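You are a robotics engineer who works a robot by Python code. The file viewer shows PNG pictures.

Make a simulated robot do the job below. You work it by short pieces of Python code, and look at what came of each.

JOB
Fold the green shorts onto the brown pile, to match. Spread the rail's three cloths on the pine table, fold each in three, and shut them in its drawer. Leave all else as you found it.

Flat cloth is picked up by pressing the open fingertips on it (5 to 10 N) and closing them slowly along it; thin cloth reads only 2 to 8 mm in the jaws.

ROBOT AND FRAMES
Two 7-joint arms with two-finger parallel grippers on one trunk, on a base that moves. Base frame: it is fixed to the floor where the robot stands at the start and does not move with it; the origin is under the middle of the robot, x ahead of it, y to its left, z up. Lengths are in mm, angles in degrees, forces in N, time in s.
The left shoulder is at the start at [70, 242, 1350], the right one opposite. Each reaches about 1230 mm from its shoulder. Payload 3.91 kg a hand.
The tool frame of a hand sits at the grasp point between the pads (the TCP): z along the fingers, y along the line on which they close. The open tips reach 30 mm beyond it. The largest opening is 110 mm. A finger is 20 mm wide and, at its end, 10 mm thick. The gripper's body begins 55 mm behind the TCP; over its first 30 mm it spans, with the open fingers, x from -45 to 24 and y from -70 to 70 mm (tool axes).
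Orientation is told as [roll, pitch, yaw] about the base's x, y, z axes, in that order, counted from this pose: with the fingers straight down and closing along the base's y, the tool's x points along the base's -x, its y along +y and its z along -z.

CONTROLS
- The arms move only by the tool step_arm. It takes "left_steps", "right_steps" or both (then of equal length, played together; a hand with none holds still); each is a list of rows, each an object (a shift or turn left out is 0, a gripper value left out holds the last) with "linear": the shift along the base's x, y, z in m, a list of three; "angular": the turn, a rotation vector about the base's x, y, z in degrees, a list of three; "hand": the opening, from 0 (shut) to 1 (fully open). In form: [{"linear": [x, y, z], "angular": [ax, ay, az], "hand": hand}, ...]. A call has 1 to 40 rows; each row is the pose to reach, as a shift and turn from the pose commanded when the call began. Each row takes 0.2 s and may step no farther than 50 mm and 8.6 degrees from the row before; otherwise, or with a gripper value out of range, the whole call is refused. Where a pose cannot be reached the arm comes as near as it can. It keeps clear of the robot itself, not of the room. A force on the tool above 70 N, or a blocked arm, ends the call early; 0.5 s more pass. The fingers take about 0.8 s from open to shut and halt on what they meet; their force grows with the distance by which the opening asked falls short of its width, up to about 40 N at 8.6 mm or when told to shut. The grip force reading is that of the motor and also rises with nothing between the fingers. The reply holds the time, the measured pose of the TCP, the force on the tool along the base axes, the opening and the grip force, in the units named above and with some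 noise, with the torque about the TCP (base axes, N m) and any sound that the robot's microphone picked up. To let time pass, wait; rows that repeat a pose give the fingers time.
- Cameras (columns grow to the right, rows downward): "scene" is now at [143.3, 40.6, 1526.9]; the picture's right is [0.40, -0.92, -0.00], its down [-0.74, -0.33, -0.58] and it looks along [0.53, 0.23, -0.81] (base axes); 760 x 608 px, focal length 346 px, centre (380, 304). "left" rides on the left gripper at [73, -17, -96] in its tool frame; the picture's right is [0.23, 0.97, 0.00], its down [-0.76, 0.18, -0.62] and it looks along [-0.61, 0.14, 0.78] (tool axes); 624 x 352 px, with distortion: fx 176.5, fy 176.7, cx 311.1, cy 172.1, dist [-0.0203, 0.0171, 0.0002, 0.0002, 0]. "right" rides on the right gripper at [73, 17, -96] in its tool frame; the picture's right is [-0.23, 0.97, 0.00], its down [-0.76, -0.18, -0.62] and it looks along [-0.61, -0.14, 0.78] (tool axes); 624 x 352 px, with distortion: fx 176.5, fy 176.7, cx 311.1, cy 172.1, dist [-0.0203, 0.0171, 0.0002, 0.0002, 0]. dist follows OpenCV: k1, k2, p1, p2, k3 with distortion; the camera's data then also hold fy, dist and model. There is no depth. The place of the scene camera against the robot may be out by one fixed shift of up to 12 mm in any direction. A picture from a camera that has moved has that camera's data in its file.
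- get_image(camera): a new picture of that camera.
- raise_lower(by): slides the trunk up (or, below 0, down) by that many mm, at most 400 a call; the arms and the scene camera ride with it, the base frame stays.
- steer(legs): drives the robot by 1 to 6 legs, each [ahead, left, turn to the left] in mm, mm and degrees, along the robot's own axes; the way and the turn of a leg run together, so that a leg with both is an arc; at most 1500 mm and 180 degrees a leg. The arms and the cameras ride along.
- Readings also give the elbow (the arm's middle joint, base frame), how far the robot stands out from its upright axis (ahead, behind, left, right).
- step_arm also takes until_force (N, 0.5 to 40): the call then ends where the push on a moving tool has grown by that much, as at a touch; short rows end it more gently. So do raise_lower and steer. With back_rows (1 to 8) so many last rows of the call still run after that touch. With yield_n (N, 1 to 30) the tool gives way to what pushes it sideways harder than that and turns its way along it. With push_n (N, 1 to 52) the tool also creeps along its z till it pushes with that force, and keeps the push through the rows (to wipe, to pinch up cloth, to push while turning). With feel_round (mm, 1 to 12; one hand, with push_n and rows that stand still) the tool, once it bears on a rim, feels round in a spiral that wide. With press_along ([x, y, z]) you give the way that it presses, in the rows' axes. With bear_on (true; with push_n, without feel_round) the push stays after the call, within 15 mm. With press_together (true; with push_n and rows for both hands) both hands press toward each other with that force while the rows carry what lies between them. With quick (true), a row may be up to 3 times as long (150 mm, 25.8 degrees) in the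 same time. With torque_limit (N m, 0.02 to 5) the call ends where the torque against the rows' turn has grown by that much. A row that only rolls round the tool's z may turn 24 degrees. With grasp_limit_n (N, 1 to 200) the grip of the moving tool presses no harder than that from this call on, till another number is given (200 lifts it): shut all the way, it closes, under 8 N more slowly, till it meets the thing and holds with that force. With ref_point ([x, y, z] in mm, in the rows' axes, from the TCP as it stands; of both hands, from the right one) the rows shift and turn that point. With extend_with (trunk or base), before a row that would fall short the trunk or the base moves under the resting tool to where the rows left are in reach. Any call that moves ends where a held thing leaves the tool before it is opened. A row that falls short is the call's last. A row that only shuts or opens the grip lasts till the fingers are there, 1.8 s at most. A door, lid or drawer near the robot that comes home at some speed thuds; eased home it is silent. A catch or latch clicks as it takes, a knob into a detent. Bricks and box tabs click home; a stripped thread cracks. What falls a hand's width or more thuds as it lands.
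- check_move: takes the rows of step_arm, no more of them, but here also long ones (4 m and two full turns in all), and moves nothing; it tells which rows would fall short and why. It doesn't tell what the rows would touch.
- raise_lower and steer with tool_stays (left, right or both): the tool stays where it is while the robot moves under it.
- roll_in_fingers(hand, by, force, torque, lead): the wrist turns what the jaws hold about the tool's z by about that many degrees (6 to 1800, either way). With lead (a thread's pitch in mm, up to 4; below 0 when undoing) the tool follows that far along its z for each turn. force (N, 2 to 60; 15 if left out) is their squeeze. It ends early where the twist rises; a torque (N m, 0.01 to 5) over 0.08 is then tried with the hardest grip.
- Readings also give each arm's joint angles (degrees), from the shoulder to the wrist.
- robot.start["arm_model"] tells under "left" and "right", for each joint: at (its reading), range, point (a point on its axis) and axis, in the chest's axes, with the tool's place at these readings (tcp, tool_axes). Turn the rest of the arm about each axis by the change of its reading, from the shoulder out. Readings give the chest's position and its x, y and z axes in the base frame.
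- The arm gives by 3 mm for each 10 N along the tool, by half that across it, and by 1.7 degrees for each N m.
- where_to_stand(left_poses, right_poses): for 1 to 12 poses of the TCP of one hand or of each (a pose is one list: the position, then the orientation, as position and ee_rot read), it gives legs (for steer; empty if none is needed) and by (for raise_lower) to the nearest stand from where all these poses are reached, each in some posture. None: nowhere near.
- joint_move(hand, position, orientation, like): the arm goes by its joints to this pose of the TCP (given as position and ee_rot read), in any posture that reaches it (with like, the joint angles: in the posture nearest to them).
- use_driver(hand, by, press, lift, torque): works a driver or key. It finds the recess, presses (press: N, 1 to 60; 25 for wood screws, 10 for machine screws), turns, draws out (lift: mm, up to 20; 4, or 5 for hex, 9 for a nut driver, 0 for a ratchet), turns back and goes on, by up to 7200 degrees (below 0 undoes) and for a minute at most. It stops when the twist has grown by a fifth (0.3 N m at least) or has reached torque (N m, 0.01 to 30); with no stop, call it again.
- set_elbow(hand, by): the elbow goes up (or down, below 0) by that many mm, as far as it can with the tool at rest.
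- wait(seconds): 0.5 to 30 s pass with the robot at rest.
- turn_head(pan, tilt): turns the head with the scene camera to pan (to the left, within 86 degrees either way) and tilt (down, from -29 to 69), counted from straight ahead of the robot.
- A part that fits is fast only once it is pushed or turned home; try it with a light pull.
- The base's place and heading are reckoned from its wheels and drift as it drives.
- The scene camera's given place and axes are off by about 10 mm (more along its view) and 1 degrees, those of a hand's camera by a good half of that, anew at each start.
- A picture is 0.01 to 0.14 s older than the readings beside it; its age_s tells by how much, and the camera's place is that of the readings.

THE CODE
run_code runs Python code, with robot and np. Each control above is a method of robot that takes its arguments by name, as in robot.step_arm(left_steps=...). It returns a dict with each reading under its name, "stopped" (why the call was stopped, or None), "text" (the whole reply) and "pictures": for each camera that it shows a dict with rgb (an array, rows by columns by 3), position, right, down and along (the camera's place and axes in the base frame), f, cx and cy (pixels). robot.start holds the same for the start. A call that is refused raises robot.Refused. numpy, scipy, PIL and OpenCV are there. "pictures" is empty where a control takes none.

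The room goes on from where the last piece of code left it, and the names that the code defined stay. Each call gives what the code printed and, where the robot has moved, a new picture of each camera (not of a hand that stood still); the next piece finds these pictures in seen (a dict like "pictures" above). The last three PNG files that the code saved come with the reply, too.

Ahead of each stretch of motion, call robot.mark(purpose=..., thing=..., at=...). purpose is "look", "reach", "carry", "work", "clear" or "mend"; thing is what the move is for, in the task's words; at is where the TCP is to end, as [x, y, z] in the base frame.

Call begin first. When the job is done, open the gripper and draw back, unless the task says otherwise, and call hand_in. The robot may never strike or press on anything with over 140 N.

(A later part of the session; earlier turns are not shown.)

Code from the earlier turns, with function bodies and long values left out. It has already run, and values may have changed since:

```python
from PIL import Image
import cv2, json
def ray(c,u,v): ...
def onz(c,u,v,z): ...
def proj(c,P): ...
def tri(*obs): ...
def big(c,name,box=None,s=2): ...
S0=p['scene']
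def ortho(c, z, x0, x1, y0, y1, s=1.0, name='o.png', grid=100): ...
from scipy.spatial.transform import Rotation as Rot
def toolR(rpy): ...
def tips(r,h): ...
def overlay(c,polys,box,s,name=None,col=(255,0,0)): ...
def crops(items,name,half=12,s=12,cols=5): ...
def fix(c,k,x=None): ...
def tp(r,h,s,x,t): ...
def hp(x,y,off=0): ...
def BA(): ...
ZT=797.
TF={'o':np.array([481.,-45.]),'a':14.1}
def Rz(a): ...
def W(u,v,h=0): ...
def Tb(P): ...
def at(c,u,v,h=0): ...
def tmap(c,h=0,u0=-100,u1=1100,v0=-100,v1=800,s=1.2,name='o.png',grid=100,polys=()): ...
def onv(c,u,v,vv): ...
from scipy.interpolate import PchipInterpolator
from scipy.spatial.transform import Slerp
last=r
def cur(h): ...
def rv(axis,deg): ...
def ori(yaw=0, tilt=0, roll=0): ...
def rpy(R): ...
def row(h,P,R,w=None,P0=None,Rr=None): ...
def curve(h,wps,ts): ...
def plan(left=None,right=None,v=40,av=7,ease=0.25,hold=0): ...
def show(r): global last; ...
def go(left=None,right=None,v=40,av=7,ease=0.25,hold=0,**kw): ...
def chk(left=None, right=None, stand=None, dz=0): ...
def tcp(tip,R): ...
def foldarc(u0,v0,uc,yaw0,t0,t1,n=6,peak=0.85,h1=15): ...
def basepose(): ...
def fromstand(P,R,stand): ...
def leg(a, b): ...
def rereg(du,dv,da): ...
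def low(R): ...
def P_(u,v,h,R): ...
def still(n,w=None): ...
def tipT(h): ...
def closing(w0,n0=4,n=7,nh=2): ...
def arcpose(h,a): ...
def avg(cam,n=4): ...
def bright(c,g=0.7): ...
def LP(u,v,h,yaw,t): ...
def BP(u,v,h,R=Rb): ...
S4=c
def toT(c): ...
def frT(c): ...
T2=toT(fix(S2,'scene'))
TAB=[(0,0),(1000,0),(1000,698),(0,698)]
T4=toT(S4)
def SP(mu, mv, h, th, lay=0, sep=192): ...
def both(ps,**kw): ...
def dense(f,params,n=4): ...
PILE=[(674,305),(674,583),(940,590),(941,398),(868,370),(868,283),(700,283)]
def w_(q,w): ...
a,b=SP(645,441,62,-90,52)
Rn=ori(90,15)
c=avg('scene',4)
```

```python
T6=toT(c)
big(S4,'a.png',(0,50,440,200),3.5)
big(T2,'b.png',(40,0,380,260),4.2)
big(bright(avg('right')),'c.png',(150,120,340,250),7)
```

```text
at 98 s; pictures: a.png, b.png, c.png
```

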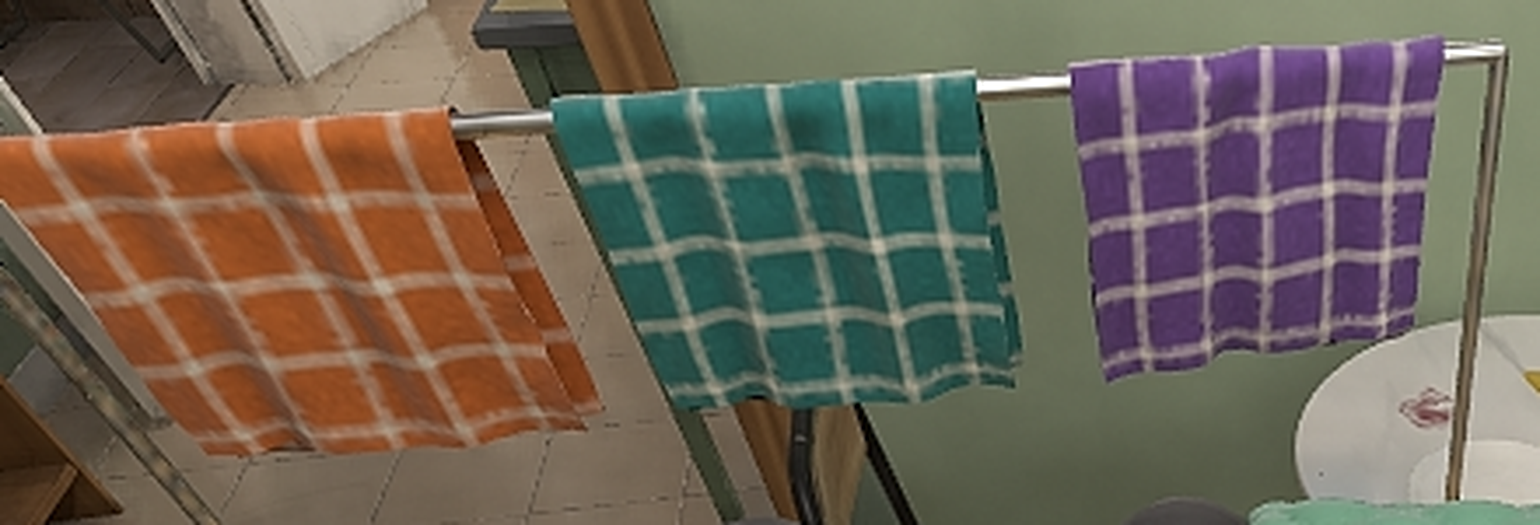

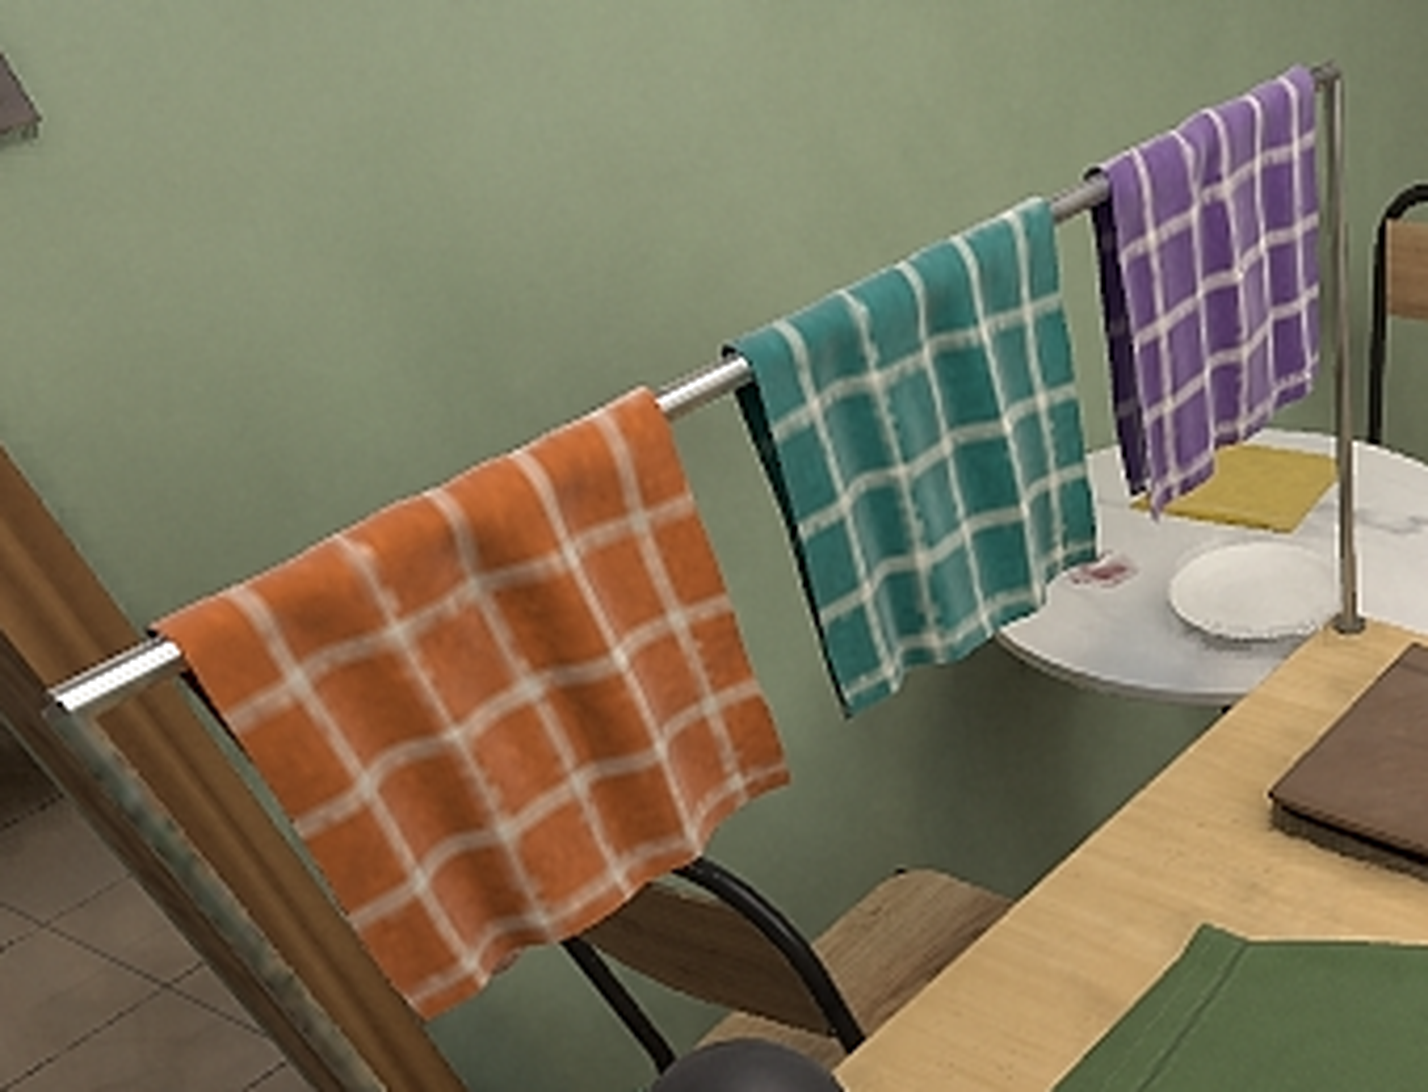

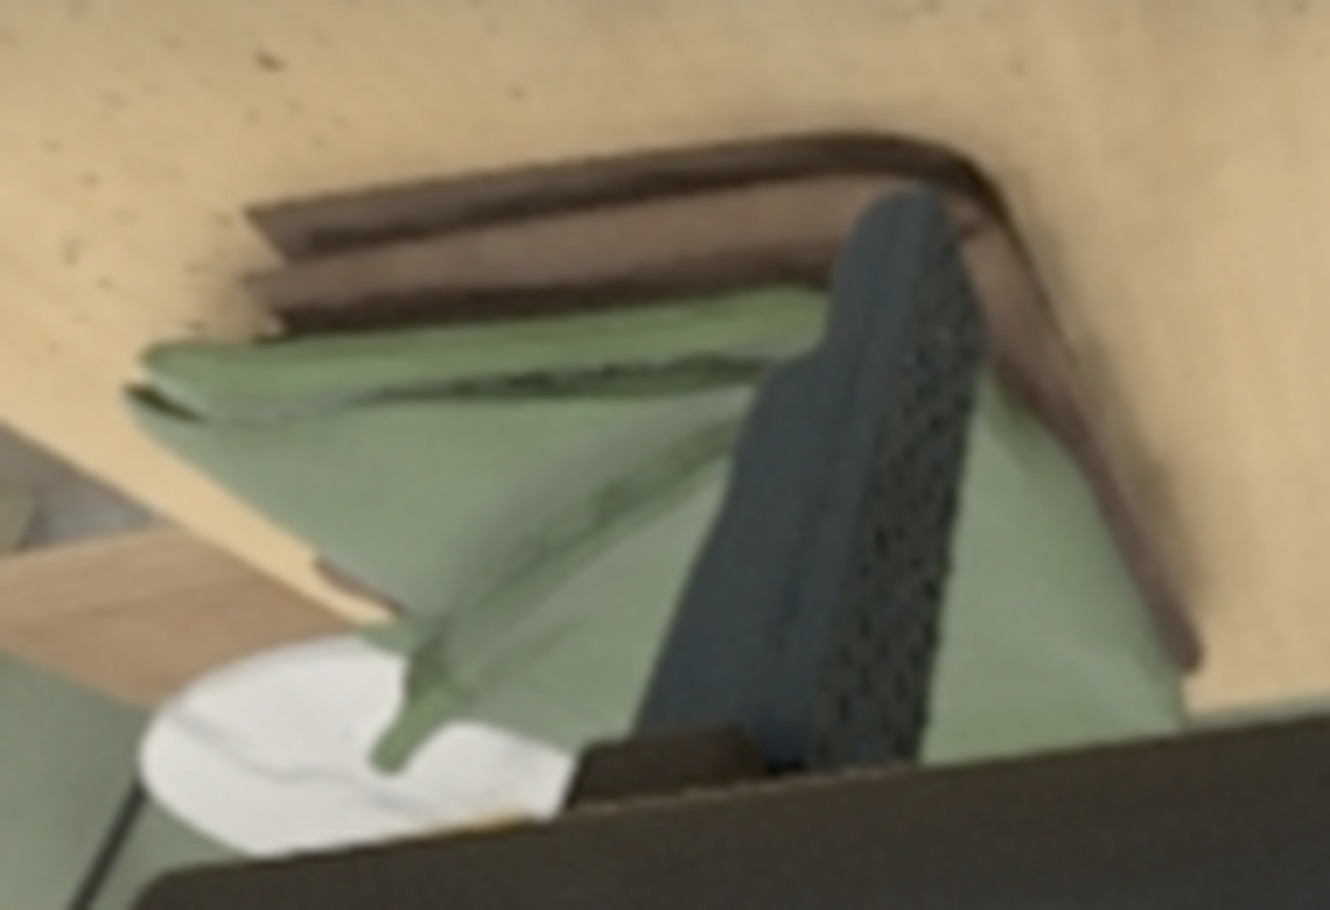

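```python
_s=dict(TF);TF.update(o=np.array([481.,-45.]),a=14.1);T0=toT(fix(S0,'scene'));TF.update(_s)
f4=lambda x,y:(T4,x/3.5-.5,50+y/3.5-.5);f2=lambda x,y:(T2,40+x/4.2-.5,y/4.2-.5);f0=lambda x,y:(T0,40+x/4-.5,y/4-.5)
for n,o in {'or FL':(f4(207,455),f2(425,1020),f0(480,1030)),'or FR':(f4(587,430),f2(790,782),f0(728,742)),'or topR':(f4(452,108),f2(648,388),f0(560,348)),
 'te FL':(f4(676,410),f2(848,718),f0(753,670)),'te FR':(f4(1014,388),f2(1100,560),f0(917,487)),'te topL':(f4(552,100),f2(730,347),f0(612,298)),'te topR':(f4(975,70),f2(1045,197),f0(826,120)),
 'pu FL':(f4(1108,382),f2(1157,518),f0(953,434)),'pu FR':(f4(1413,333),f2(1315,388),f0(1048,300)),'pu topL':(f4(1070,65),f2(1092,170),f0(857,88)),'pu topR':(f4(1444,37),f2(1308,65)),
 'pu BL':(f2(1130,495),f0(927,412)),'rail R end':(f4(1500,50),f2(1328,70)),'rail L end':(f2(55,700),f0(130,745))}.items():
    print(n,*tri(*o))
def uplane(c,x,y,uu):
    o,d=ray(c,x,y);return o+d*(uu-o[0])/d[0]
print('or BR',uplane(*f4(603,412),325),'or FR',uplane(*f4(587,430),325))
```

```text
or FL [ 62.3 669.5 237.2] [0.2, 1.4, 1.3]
or FR [306.2 663.7 227.9] [1.4, 1.1, 1.3]
or topR [320.6 675.5 431.5] [0.8, 1.3, 1.2]
te FL [368.2 673.6 232.2] [0.3, 0.5, 0.7]
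te FR [610.8 664.6 224.5] [1.5, 1.2, 1.3]
te topL [376.1 678.  431.2] [0.7, 0.8, 0.6]
te topR [627.5 673.2 431.9] [1.7, 0.9, 1.0]
pu FL [681.9 663.5 224.9] [1.2, 0.5, 1.6]
pu FR [926.3 674.1 225.8] [4.8, 0.8, 5.0]
pu topL [686.8 680.1 429.8] [0.7, 1.3, 1.2]
pu topR [934.2 673.5 433. ] [0.6, 0.6]
pu BL [664.8 671.5 247.2] [1.6, 1.6]
rail R end [977.9 683.2 420.1] [0.3, 0.3]
rail L end [ 22.2 674.2 425.8] [0.0, 0.0]
or BR [325.  659.2 244.1] or FR [325.  617.7 255.5]
at 98 s; pictures: none, as the robot has not moved
```

```python
def HR(h,phi,rot=0):
    # side grasp: fingers level, phi from the rail's line; rot: turn about the rail's line (90: as laid on the table)
    yaw=phi if h=='left' else 180-phi
    return Rz(TF['a'])@rv([1,0,0],-rot)@Rz(-TF['a'])@ori(yaw,90)
def HP(h,u,v,z,phi,rot=0,w=None):
    R=HR(h,phi,rot);return (tcp(W(u,v,z),R),R,w)
stand=(400,-370,90)
for name,(ul,ur,cl_) in dict(teal=(372,620,465),orange=(65,312,170),purple=(684,930,330)).items():
    l=[HP('left',ul-40,620,350,40),HP('left',ul+15,680,350,40),HP('left',ul+15,675,243,40),HP('left',cl_-110,400,150,40,60),HP('left',cl_-110,30,25,45,90)]
    r_=[HP('right',ur+40,620,350,40),HP('right',ur-15,680,350,40),HP('right',ur-15,675,243,40),HP('right',cl_+110,400,150,40,60),HP('right',cl_+110,30,25,45,90)]
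    print(name,chk(l,r_,stand))
```

```text
teal every row is in reach
orange every row is in reach
purple every row is in reach
at 98 s; pictures: scene
```

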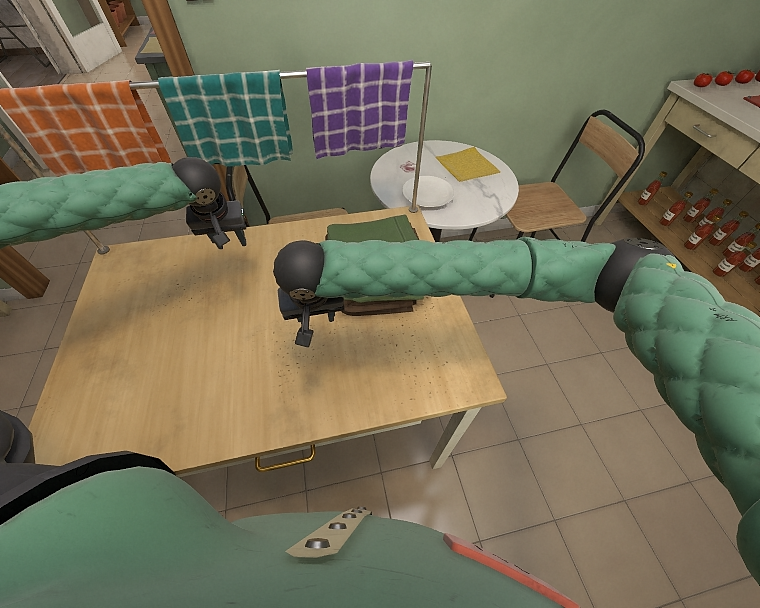

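```python
for name,(uc,v0) in dict(c1=(170,15),c2=(465,15),c3=(330,185)).items():
    seq=[(v0+410,5,-35),(v0+280,130,5),(v0+150,15,45),(v0+275,8,-35),(v0+140,130,5),(v0+15,20,45)]
    print(name,chk([LP(uc-100,v,h,90,t) for v,h,t in seq],[LP(uc+100,v,h,90,t) for v,h,t in seq],stand))
robot.mark(purpose="reach",thing="teal cloth on the rail",at=[float(x) for x in HP('right',660,620,350,40)[0]])
lg=[leg(basepose(),stand)];print(lg)
show(robot.steer(legs=lg,tool_stays='both'))
print(basepose())
```

```text
c1 every row is in reach
c2 every row is in reach
c3 left hand would fall short: row 1 (row 1: the arm is stretched; short by 39.0 mm and 5.0 degrees; another posture of the arm reaches the last pose; with extend_with the robot looks for a place from which the rows are in reach)
right hand would fall short: row 1 (row 1: the arm is stretched; short by 56.0 mm and 6.0 degrees; another posture of the arm reaches the last pose; with extend_with the robot looks for a place from which the rows are in reach)
[[-45.44180161744356, 213.87172214702974, 25.900000000000006]]
t 103.0 stopped: None
  left T [440.5 463.5 162.1] rot [  0.4 -14.9  89.7] F [0.2, -0.2, 0.8] w 45.0 g 0.0 elb [ -3. 169. 333.] q [ 64.  21. -76.  91.  52. -88.  65.]
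  right T [620.7 193.9 161.6] rot [  0.5 -15.   90.1] F [-0.2, 0.0, -0.4] w 45.0 g 0.1 elb [1090.  -18.  428.] q [ 66.  60. -91. 134.  51. -79.  78.]
  base [934.3, -285.8, 107.0] chest z 1349.0 out [860.0, 270.0, 490.0, 770.0] 
(np.float64(398.9045289394442), np.float64(-366.89077685806603), 90.1)
at 103 s; pictures: scene
```

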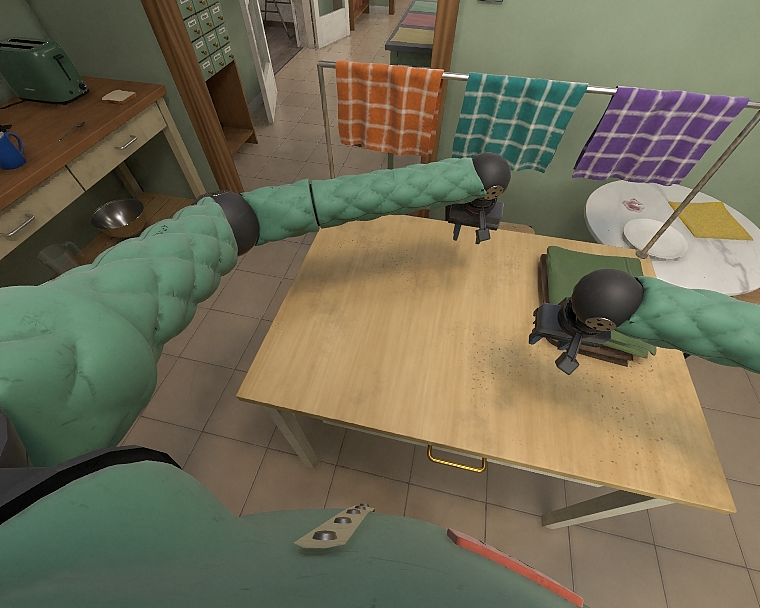

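```python
c=avg('scene',4)
crops([(c,237,396),(c,736,510),(c,642,254),(c,320,63),(c,467,74),(c,587,85),(c,547,173),(c,337,62),(c,340,146),(c,444,70),(c,572,176),(c,681,185),(c,618,87),(c,749,99),(c,436,156)],'b.png')
tmap(c,1,polys=[TAB],name='a.png');
```

```text
at 103 s; pictures: b.png, a.png
```

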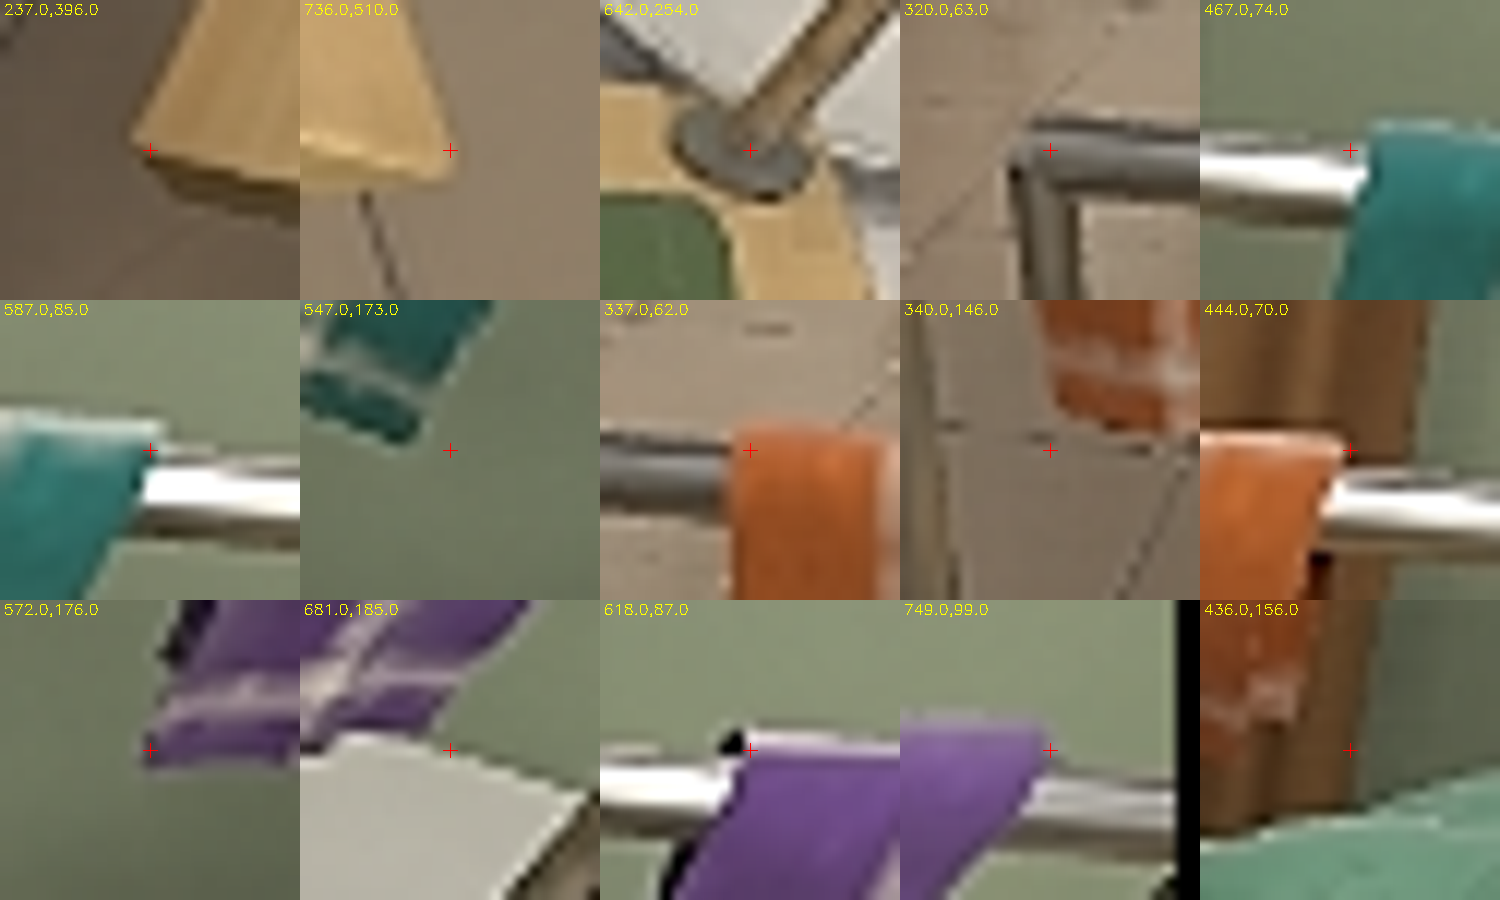

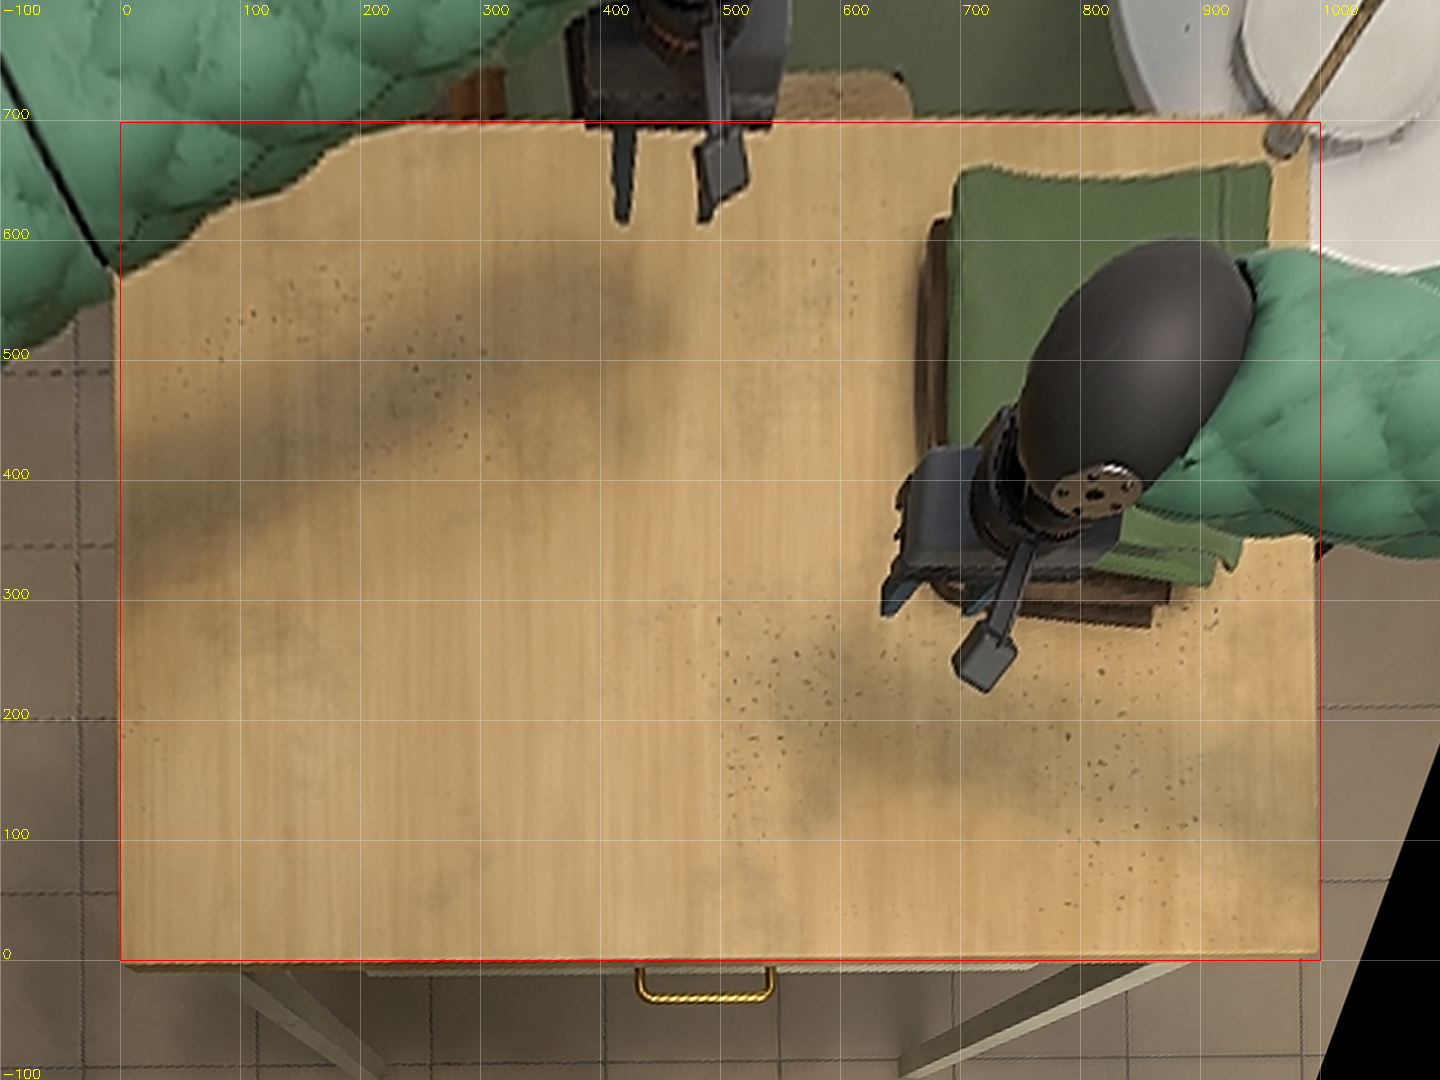

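```python
def reg(c,pairs):
    A=np.array([at(c,*uv,h)[:2] for uv,(u,v,h) in pairs]);B=np.array([[u,v] for uv,(u,v,h) in pairs],float)
    a,b=A-A.mean(0),B-B.mean(0);th=np.degrees(np.arctan2((b[:,0]*a[:,1]-b[:,1]*a[:,0]).sum(),(a*b).sum()))
    t=A.mean(0)-Rz(th)[:2,:2]@B.mean(0);print('drift',t,round(th,2),'res',(A-(B@Rz(th)[:2,:2].T+t)).ravel());rereg(t[0],t[1],th)
reg(c,[((235.4,395.3),(0,0,0)),((735.6,510.6),(1000,0,0)),((641.3,253.5),(977,676,4))])
T7=toT(c)
for n,o in {'te topL':((T7,468.8,72),f4(552,100),f2(730,347)),'te topR':((T7,588,83),f4(975,70),f2(1045,197)),'te FR':((T7,543.5,172.6),f4(1014,388),f2(1100,560)),'rail L':((T7,319.6,64),f2(55,700),f0(130,745)),'or FL':((T7,340.4,142.6),f4(207,455),f2(425,1020)),'pu FL':((T7,571,177.5),f4(1108,382),f2(1157,518))}.items(): print(n,*tri(*o))
phi=40
def Rmid(h,R,f): return Slerp([0,1],Rot.from_matrix([cur(h)[1],R]))(f).as_matrix()
a=HP('left',376-32,640,350,phi,0,24);b=HP('right',622+32,640,350,phi,0,24)
l=[(W(360,500,265),Rmid('left',a[1],.55),32),a];r_=[(W(670,440,280),Rmid('right',b[1],.55),32),b]
pl=plan(l,r_,v=40);t=robot.check_move(**pl)['text'];print(t)
if t.startswith('every'): show(robot.step_arm(**pl))
```

```text
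drift [-0.8 -2.5] 0.66 res [ 0.8  0.2 -0.5  0.5 -0.3 -0.7]
te topL [376.1 678.9 430.8] [0.3, 0.7, 0.4]
te topR [627.5 672.7 432.6] [0.0, 1.2, 1.2]
te FR [611.3 663.5 225.7] [0.7, 1.1, 1.1]
rail L [ 25.  679.8 421.3] [2.8, 2.0, 1.4]
or FL [ 62.  670.9 235.4] [1.1, 1.1, 0.3]
pu FL [681.7 663.3 223.4] [1.2, 0.3, 1.0]
every row is in reach
t 107.6 stopped: None
  left T [317.7 621.3 348.5] rot [ -1.2 -89.7  40.9] F [3.6, 2.2, 6.4] w 24.8 g 0.1 elb [-163.  118.  418.] q [ 71.  40. -83.  86.  41.   7.  34.]
  right T [674.9 621.7 349. ] rot [107.8 -89.8  32.2] F [-0.6, 0.6, 0.2] w 24.8 g 0.0 elb [1026.   78.  562.] q [  94.   48. -118.   82.   58.   31.   34.]
  base [934.4, -285.7, 107.0] chest z 1350.6 out [1030.0, 270.0, 650.0, 720.0] ["left joints allow a turn about the tool's z of: [300.0, -160.0]", "right joints allow a turn about the tool's z of: [140.0, -290.0]"]
at 108 s; pictures: scene, right, left
```

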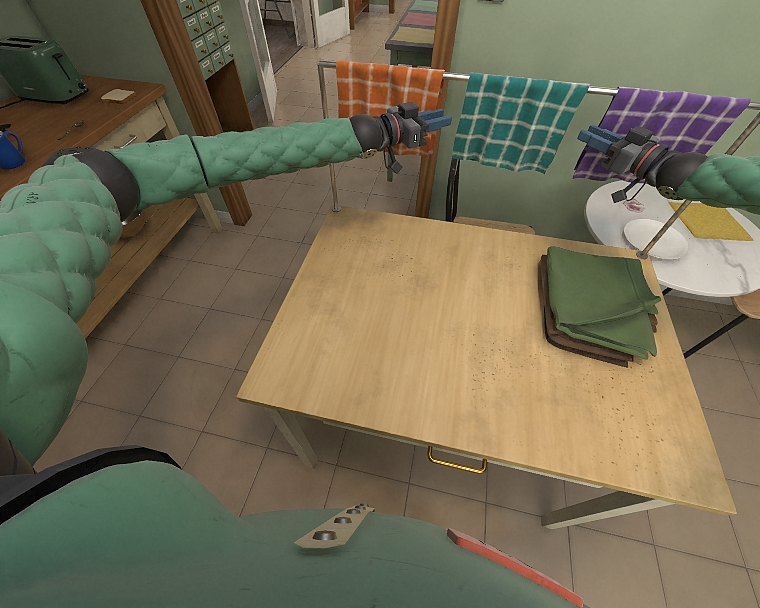

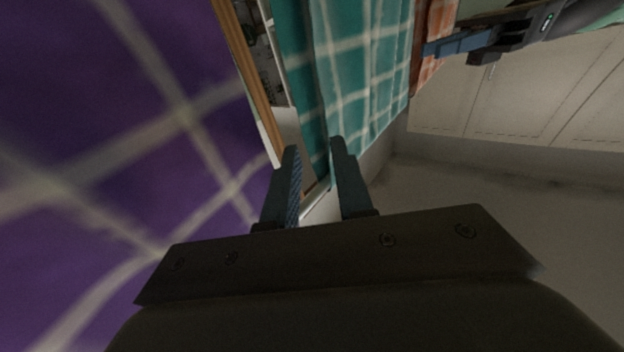

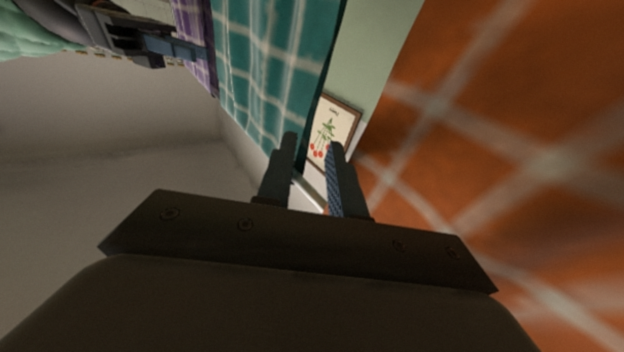

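```python
c=avg('scene',4);cl=avg('left');cr=avg('right');T8=toT(c);TL8=toT(cl);TR8=toT(cr)
big(bright(c),'c.png',(520,230,690,380),7)
def vlines(c,u,vs,h0=225,h1=430): return [np.array([W(u,v,h) for h in np.r_[np.linspace(h0,h1,10),np.linspace(h1,h0,10)]]) for v in vs]
a=overlay(bright(cl,.55),[],(250,0,390,220),5);b=overlay(bright(cr,.55),[],(240,0,380,220),5)
Image.fromarray(np.hstack([a,b])).save('a.png')
def umap(c,u,v0=620,v1=740,h0=200,h1=460,s=4):
    vs=v0+(np.arange(int((v1-v0)*s))+.5)/s;hs=h1-(np.arange(int((h1-h0)*s))+.5)/s
    V,H=np.meshgrid(vs,hs);U=u(H) if callable(u) else np.full(H.shape,u)
    P=np.stack([U.ravel(),V.ravel(),H.ravel()],1)@Rz(TF['a']).T+np.r_[TF['o'],ZT]
    uv=np.nan_to_num(proj(c,P),nan=-10).astype(np.float32)
    o=np.ascontiguousarray(cv2.remap(c['rgb'],uv[:,0].reshape(V.shape),uv[:,1].reshape(V.shape),cv2.INTER_CUBIC));ov=o.copy()
    for v in range(v0,v1,10): cv2.line(ov,(int((v-v0)*s),0),(int((v-v0)*s),o.shape[0]),(255,255,255),1)
    for h in range(h0,h1,50): cv2.line(ov,(0,int((h1-h)*s)),(o.shape[1],int((h1-h)*s)),(255,255,255),1)
    o=cv2.addWeighted(o,.75,ov,.25,0)
    for v in range(v0,v1,20): cv2.putText(o,str(v),(int((v-v0)*s)+2,14),0,.45,(255,255,0),1)
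    for h in range(h0,h1,50): cv2.putText(o,str(h),(2,int((h1-h)*s)-2),0,.45,(255,255,0),1)
    return o
Image.fromarray(np.hstack([umap(bright(cl,.55),lambda H:368+(H-230)*8/200),umap(bright(cr,.55),lambda H:611+(H-225)*16/205)])).save('b.png')
```

```text
at 108 s; pictures: c.png, a.png, b.png
```

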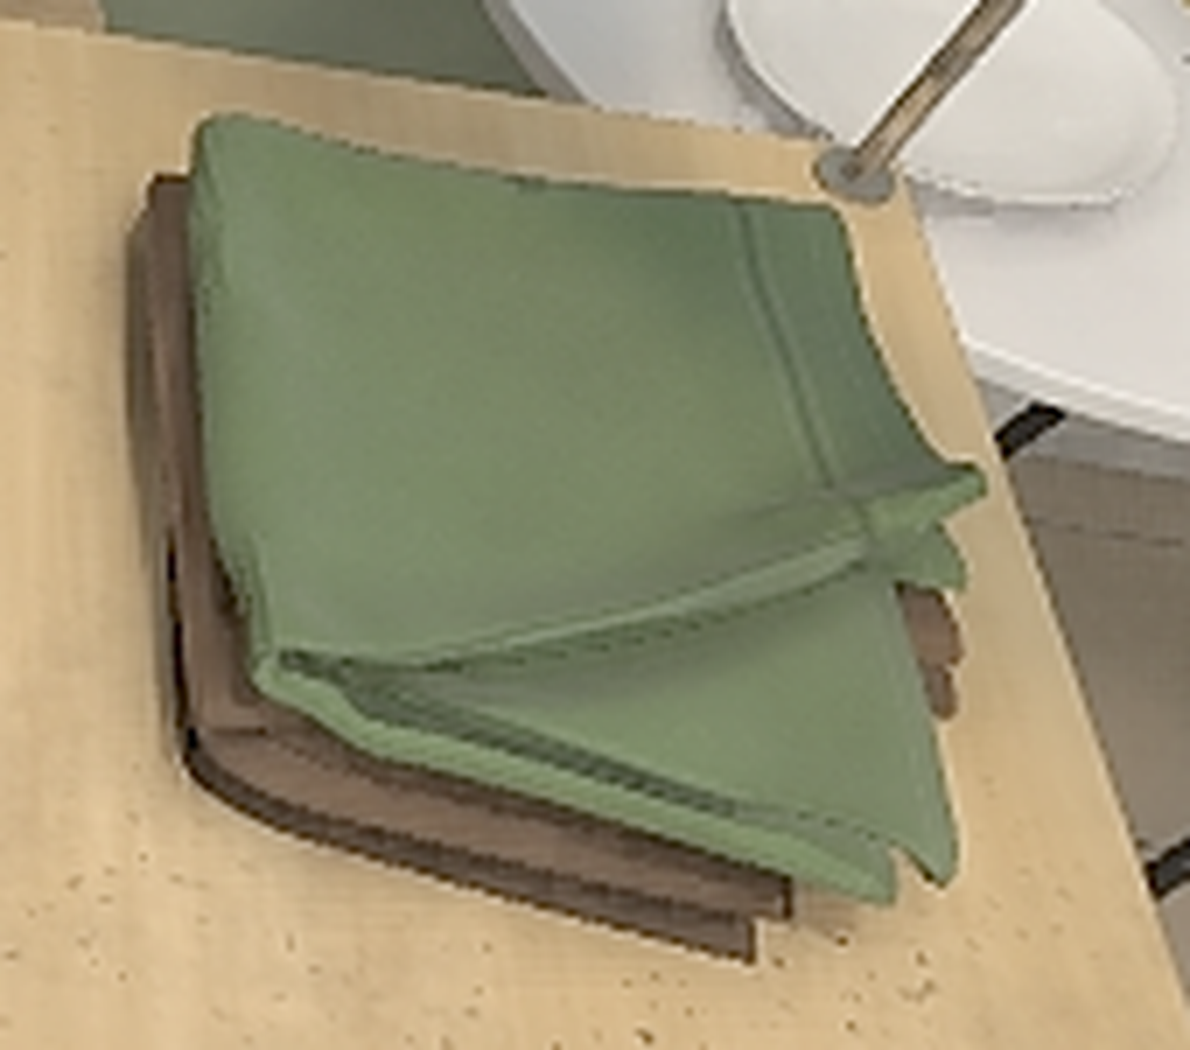

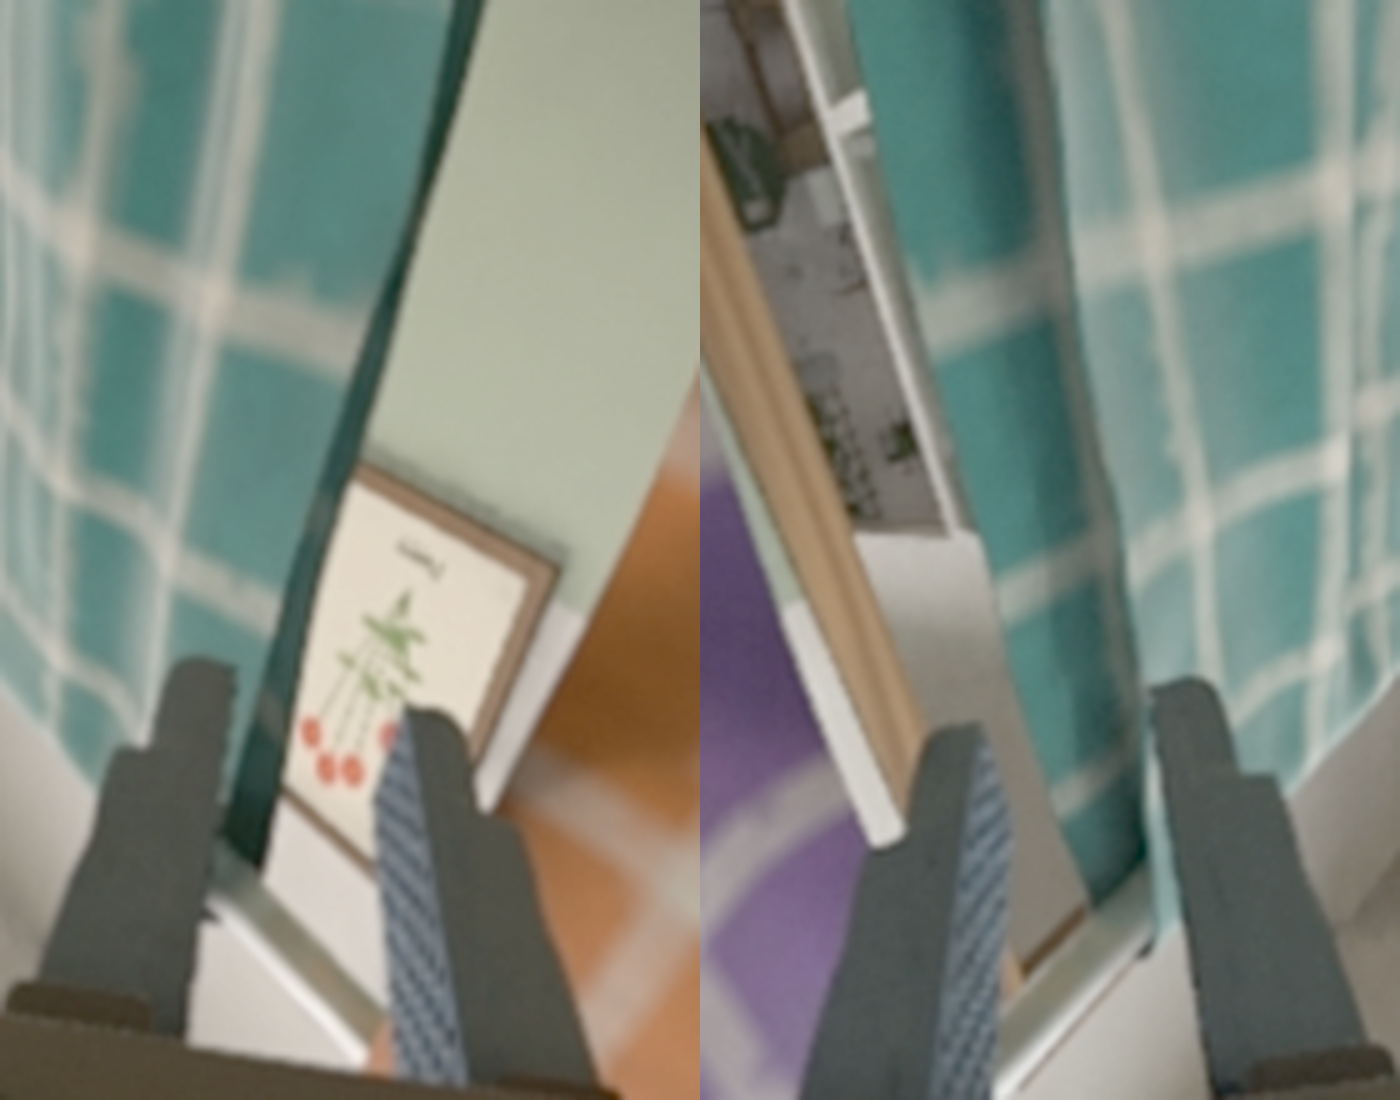

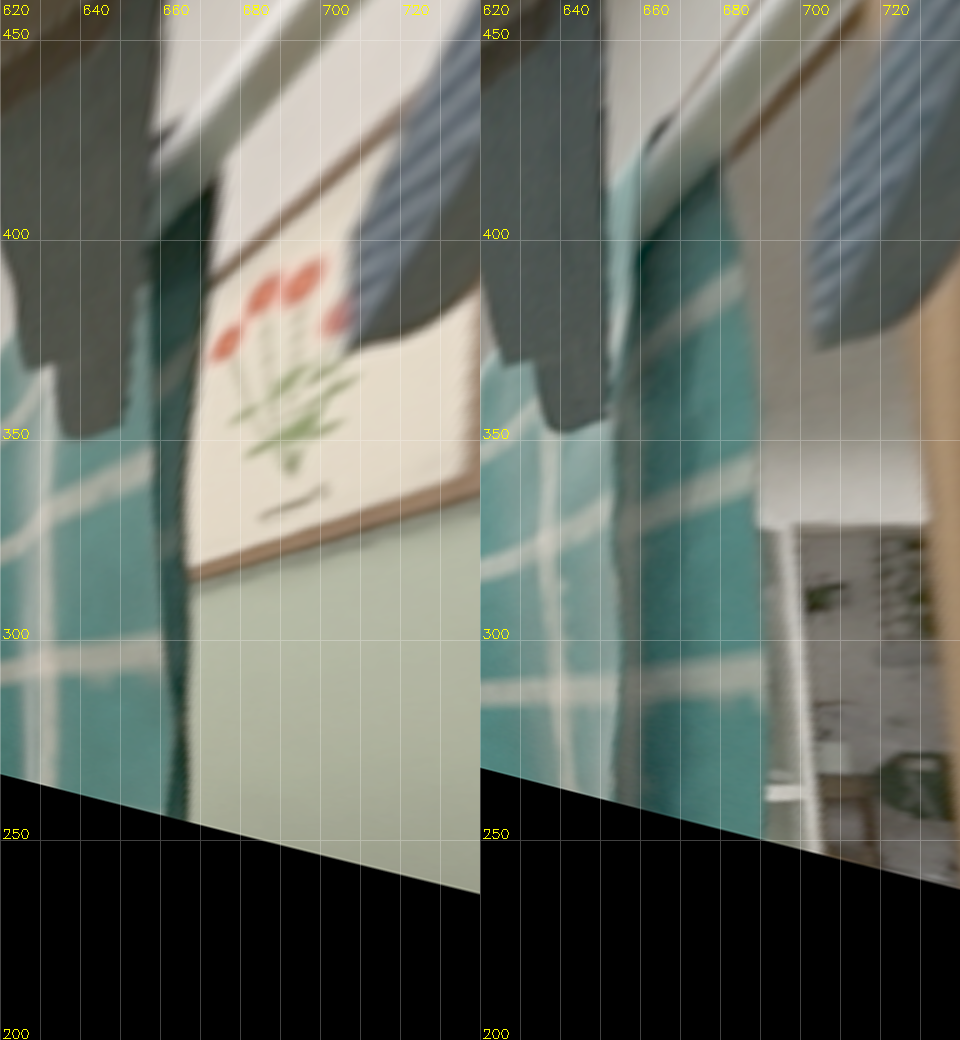

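```python
def fingers(r,h):
    R=toolR(r[h+'_ee_rot']);P=np.array(r[h+'_position']);w=r[h+'_grip_width']/2;out=[]
    for s in (1,-1):
        out.append([P+R@np.array([x,s*(w+t),30]) for x,t in ((-10,0),(10,0),(10,10),(-10,10))])
        out.append([P+R@np.array([-10,s*(w+t),z]) for z,t in ((30,0),(0,0),(0,10),(30,10))])
    return out
a=overlay(c,fingers(last,'left'),(415,100,470,140),13);b=overlay(c,fingers(last,'right'),(570,115,625,155),13)
Image.fromarray(np.hstack([a,b])).save('a.png')
rail=lambda v,h:[np.array([W(u,v,h) for u in np.r_[np.linspace(22,977,60),np.linspace(977,22,60)]])]
a=overlay(bright(cl,.55),fingers(last,'left')+rail(676,421),(250,100,390,220),5);b=overlay(bright(cr,.55),fingers(last,'right')+rail(676,421),(240,100,380,220),5)
Image.fromarray(np.hstack([a,b])).save('b.png')
```

```text
at 108 s; pictures: a.png, b.png
```

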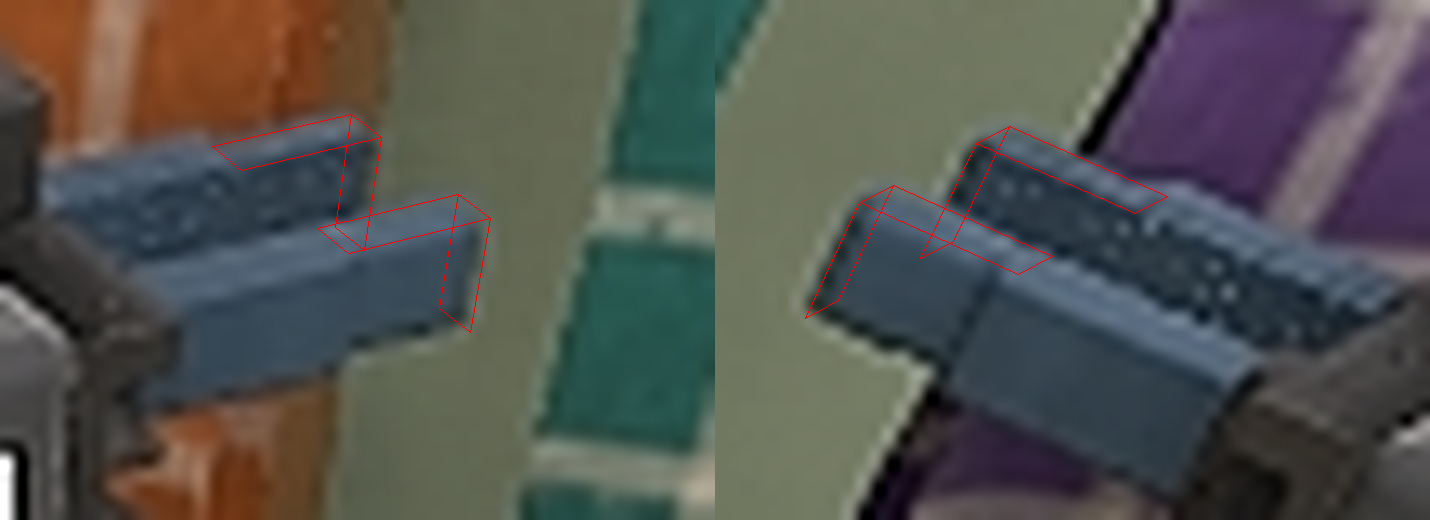

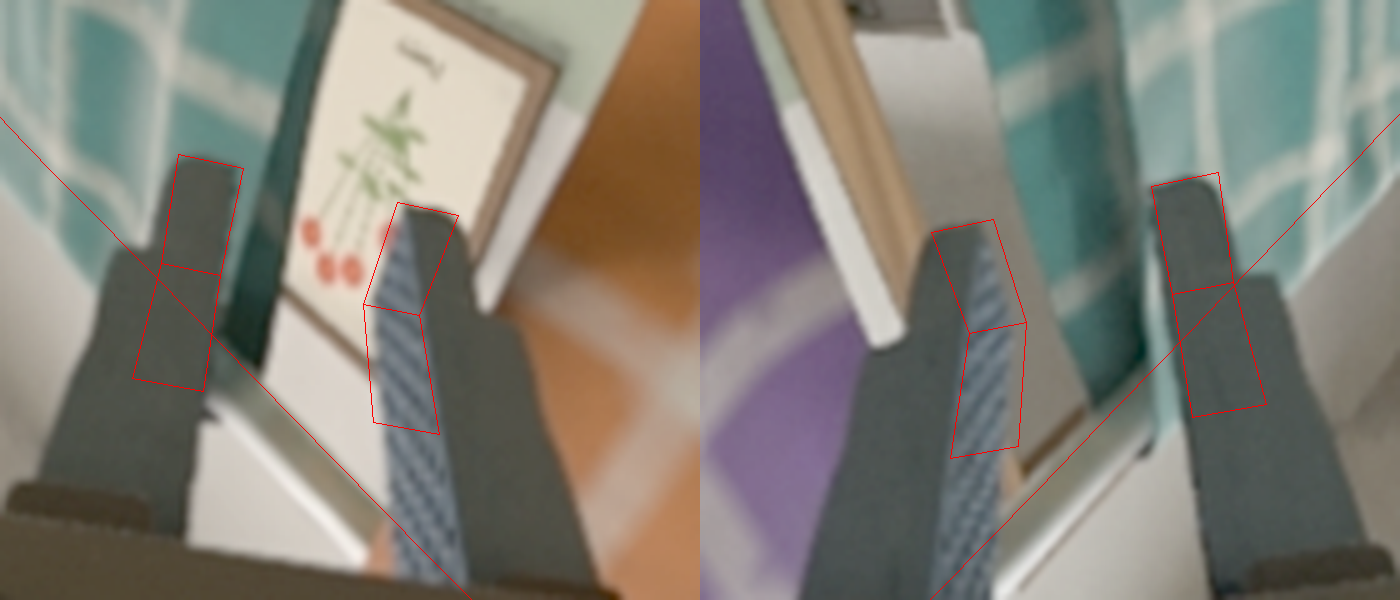

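```python
def vmap(c,v,u0,u1,h0=200,h1=460,s=3):
    us=u0+(np.arange(int((u1-u0)*s))+.5)/s;hs=h1-(np.arange(int((h1-h0)*s))+.5)/s
    U,H=np.meshgrid(us,hs)
    P=np.stack([U.ravel(),np.full(U.size,v),H.ravel()],1)@Rz(TF['a']).T+np.r_[TF['o'],ZT]
    uv=np.nan_to_num(proj(c,P),nan=-10).astype(np.float32)
    o=np.ascontiguousarray(cv2.remap(c['rgb'],uv[:,0].reshape(U.shape),uv[:,1].reshape(U.shape),cv2.INTER_CUBIC));ov=o.copy()
    for u in range(u0,u1,10): cv2.line(ov,(int((u-u0)*s),0),(int((u-u0)*s),o.shape[0]),(255,255,255),1)
    for h in range(h0,h1,50): cv2.line(ov,(0,int((h1-h)*s)),(o.shape[1],int((h1-h)*s)),(255,255,255),1)
    o=cv2.addWeighted(o,.8,ov,.2,0)
    for u in range(u0,u1,20): cv2.putText(o,str(u),(int((u-u0)*s)+2,14),0,.45,(255,255,0),1)
    for h in range(h0,h1,50): cv2.putText(o,str(h),(2,int((h1-h)*s)-2),0,.45,(255,255,0),1)
    return o
Image.fromarray(vmap(c,657,330,670,s=4)).save('a.png')
Image.fromarray(np.hstack([vmap(frT(T4),657,330,430),vmap(frT(T4),657,580,680),vmap(frT(T2),657,330,430),vmap(frT(T0),657,330,430)])).save('b.png')
```

```text
at 108 s; pictures: a.png, b.png
```

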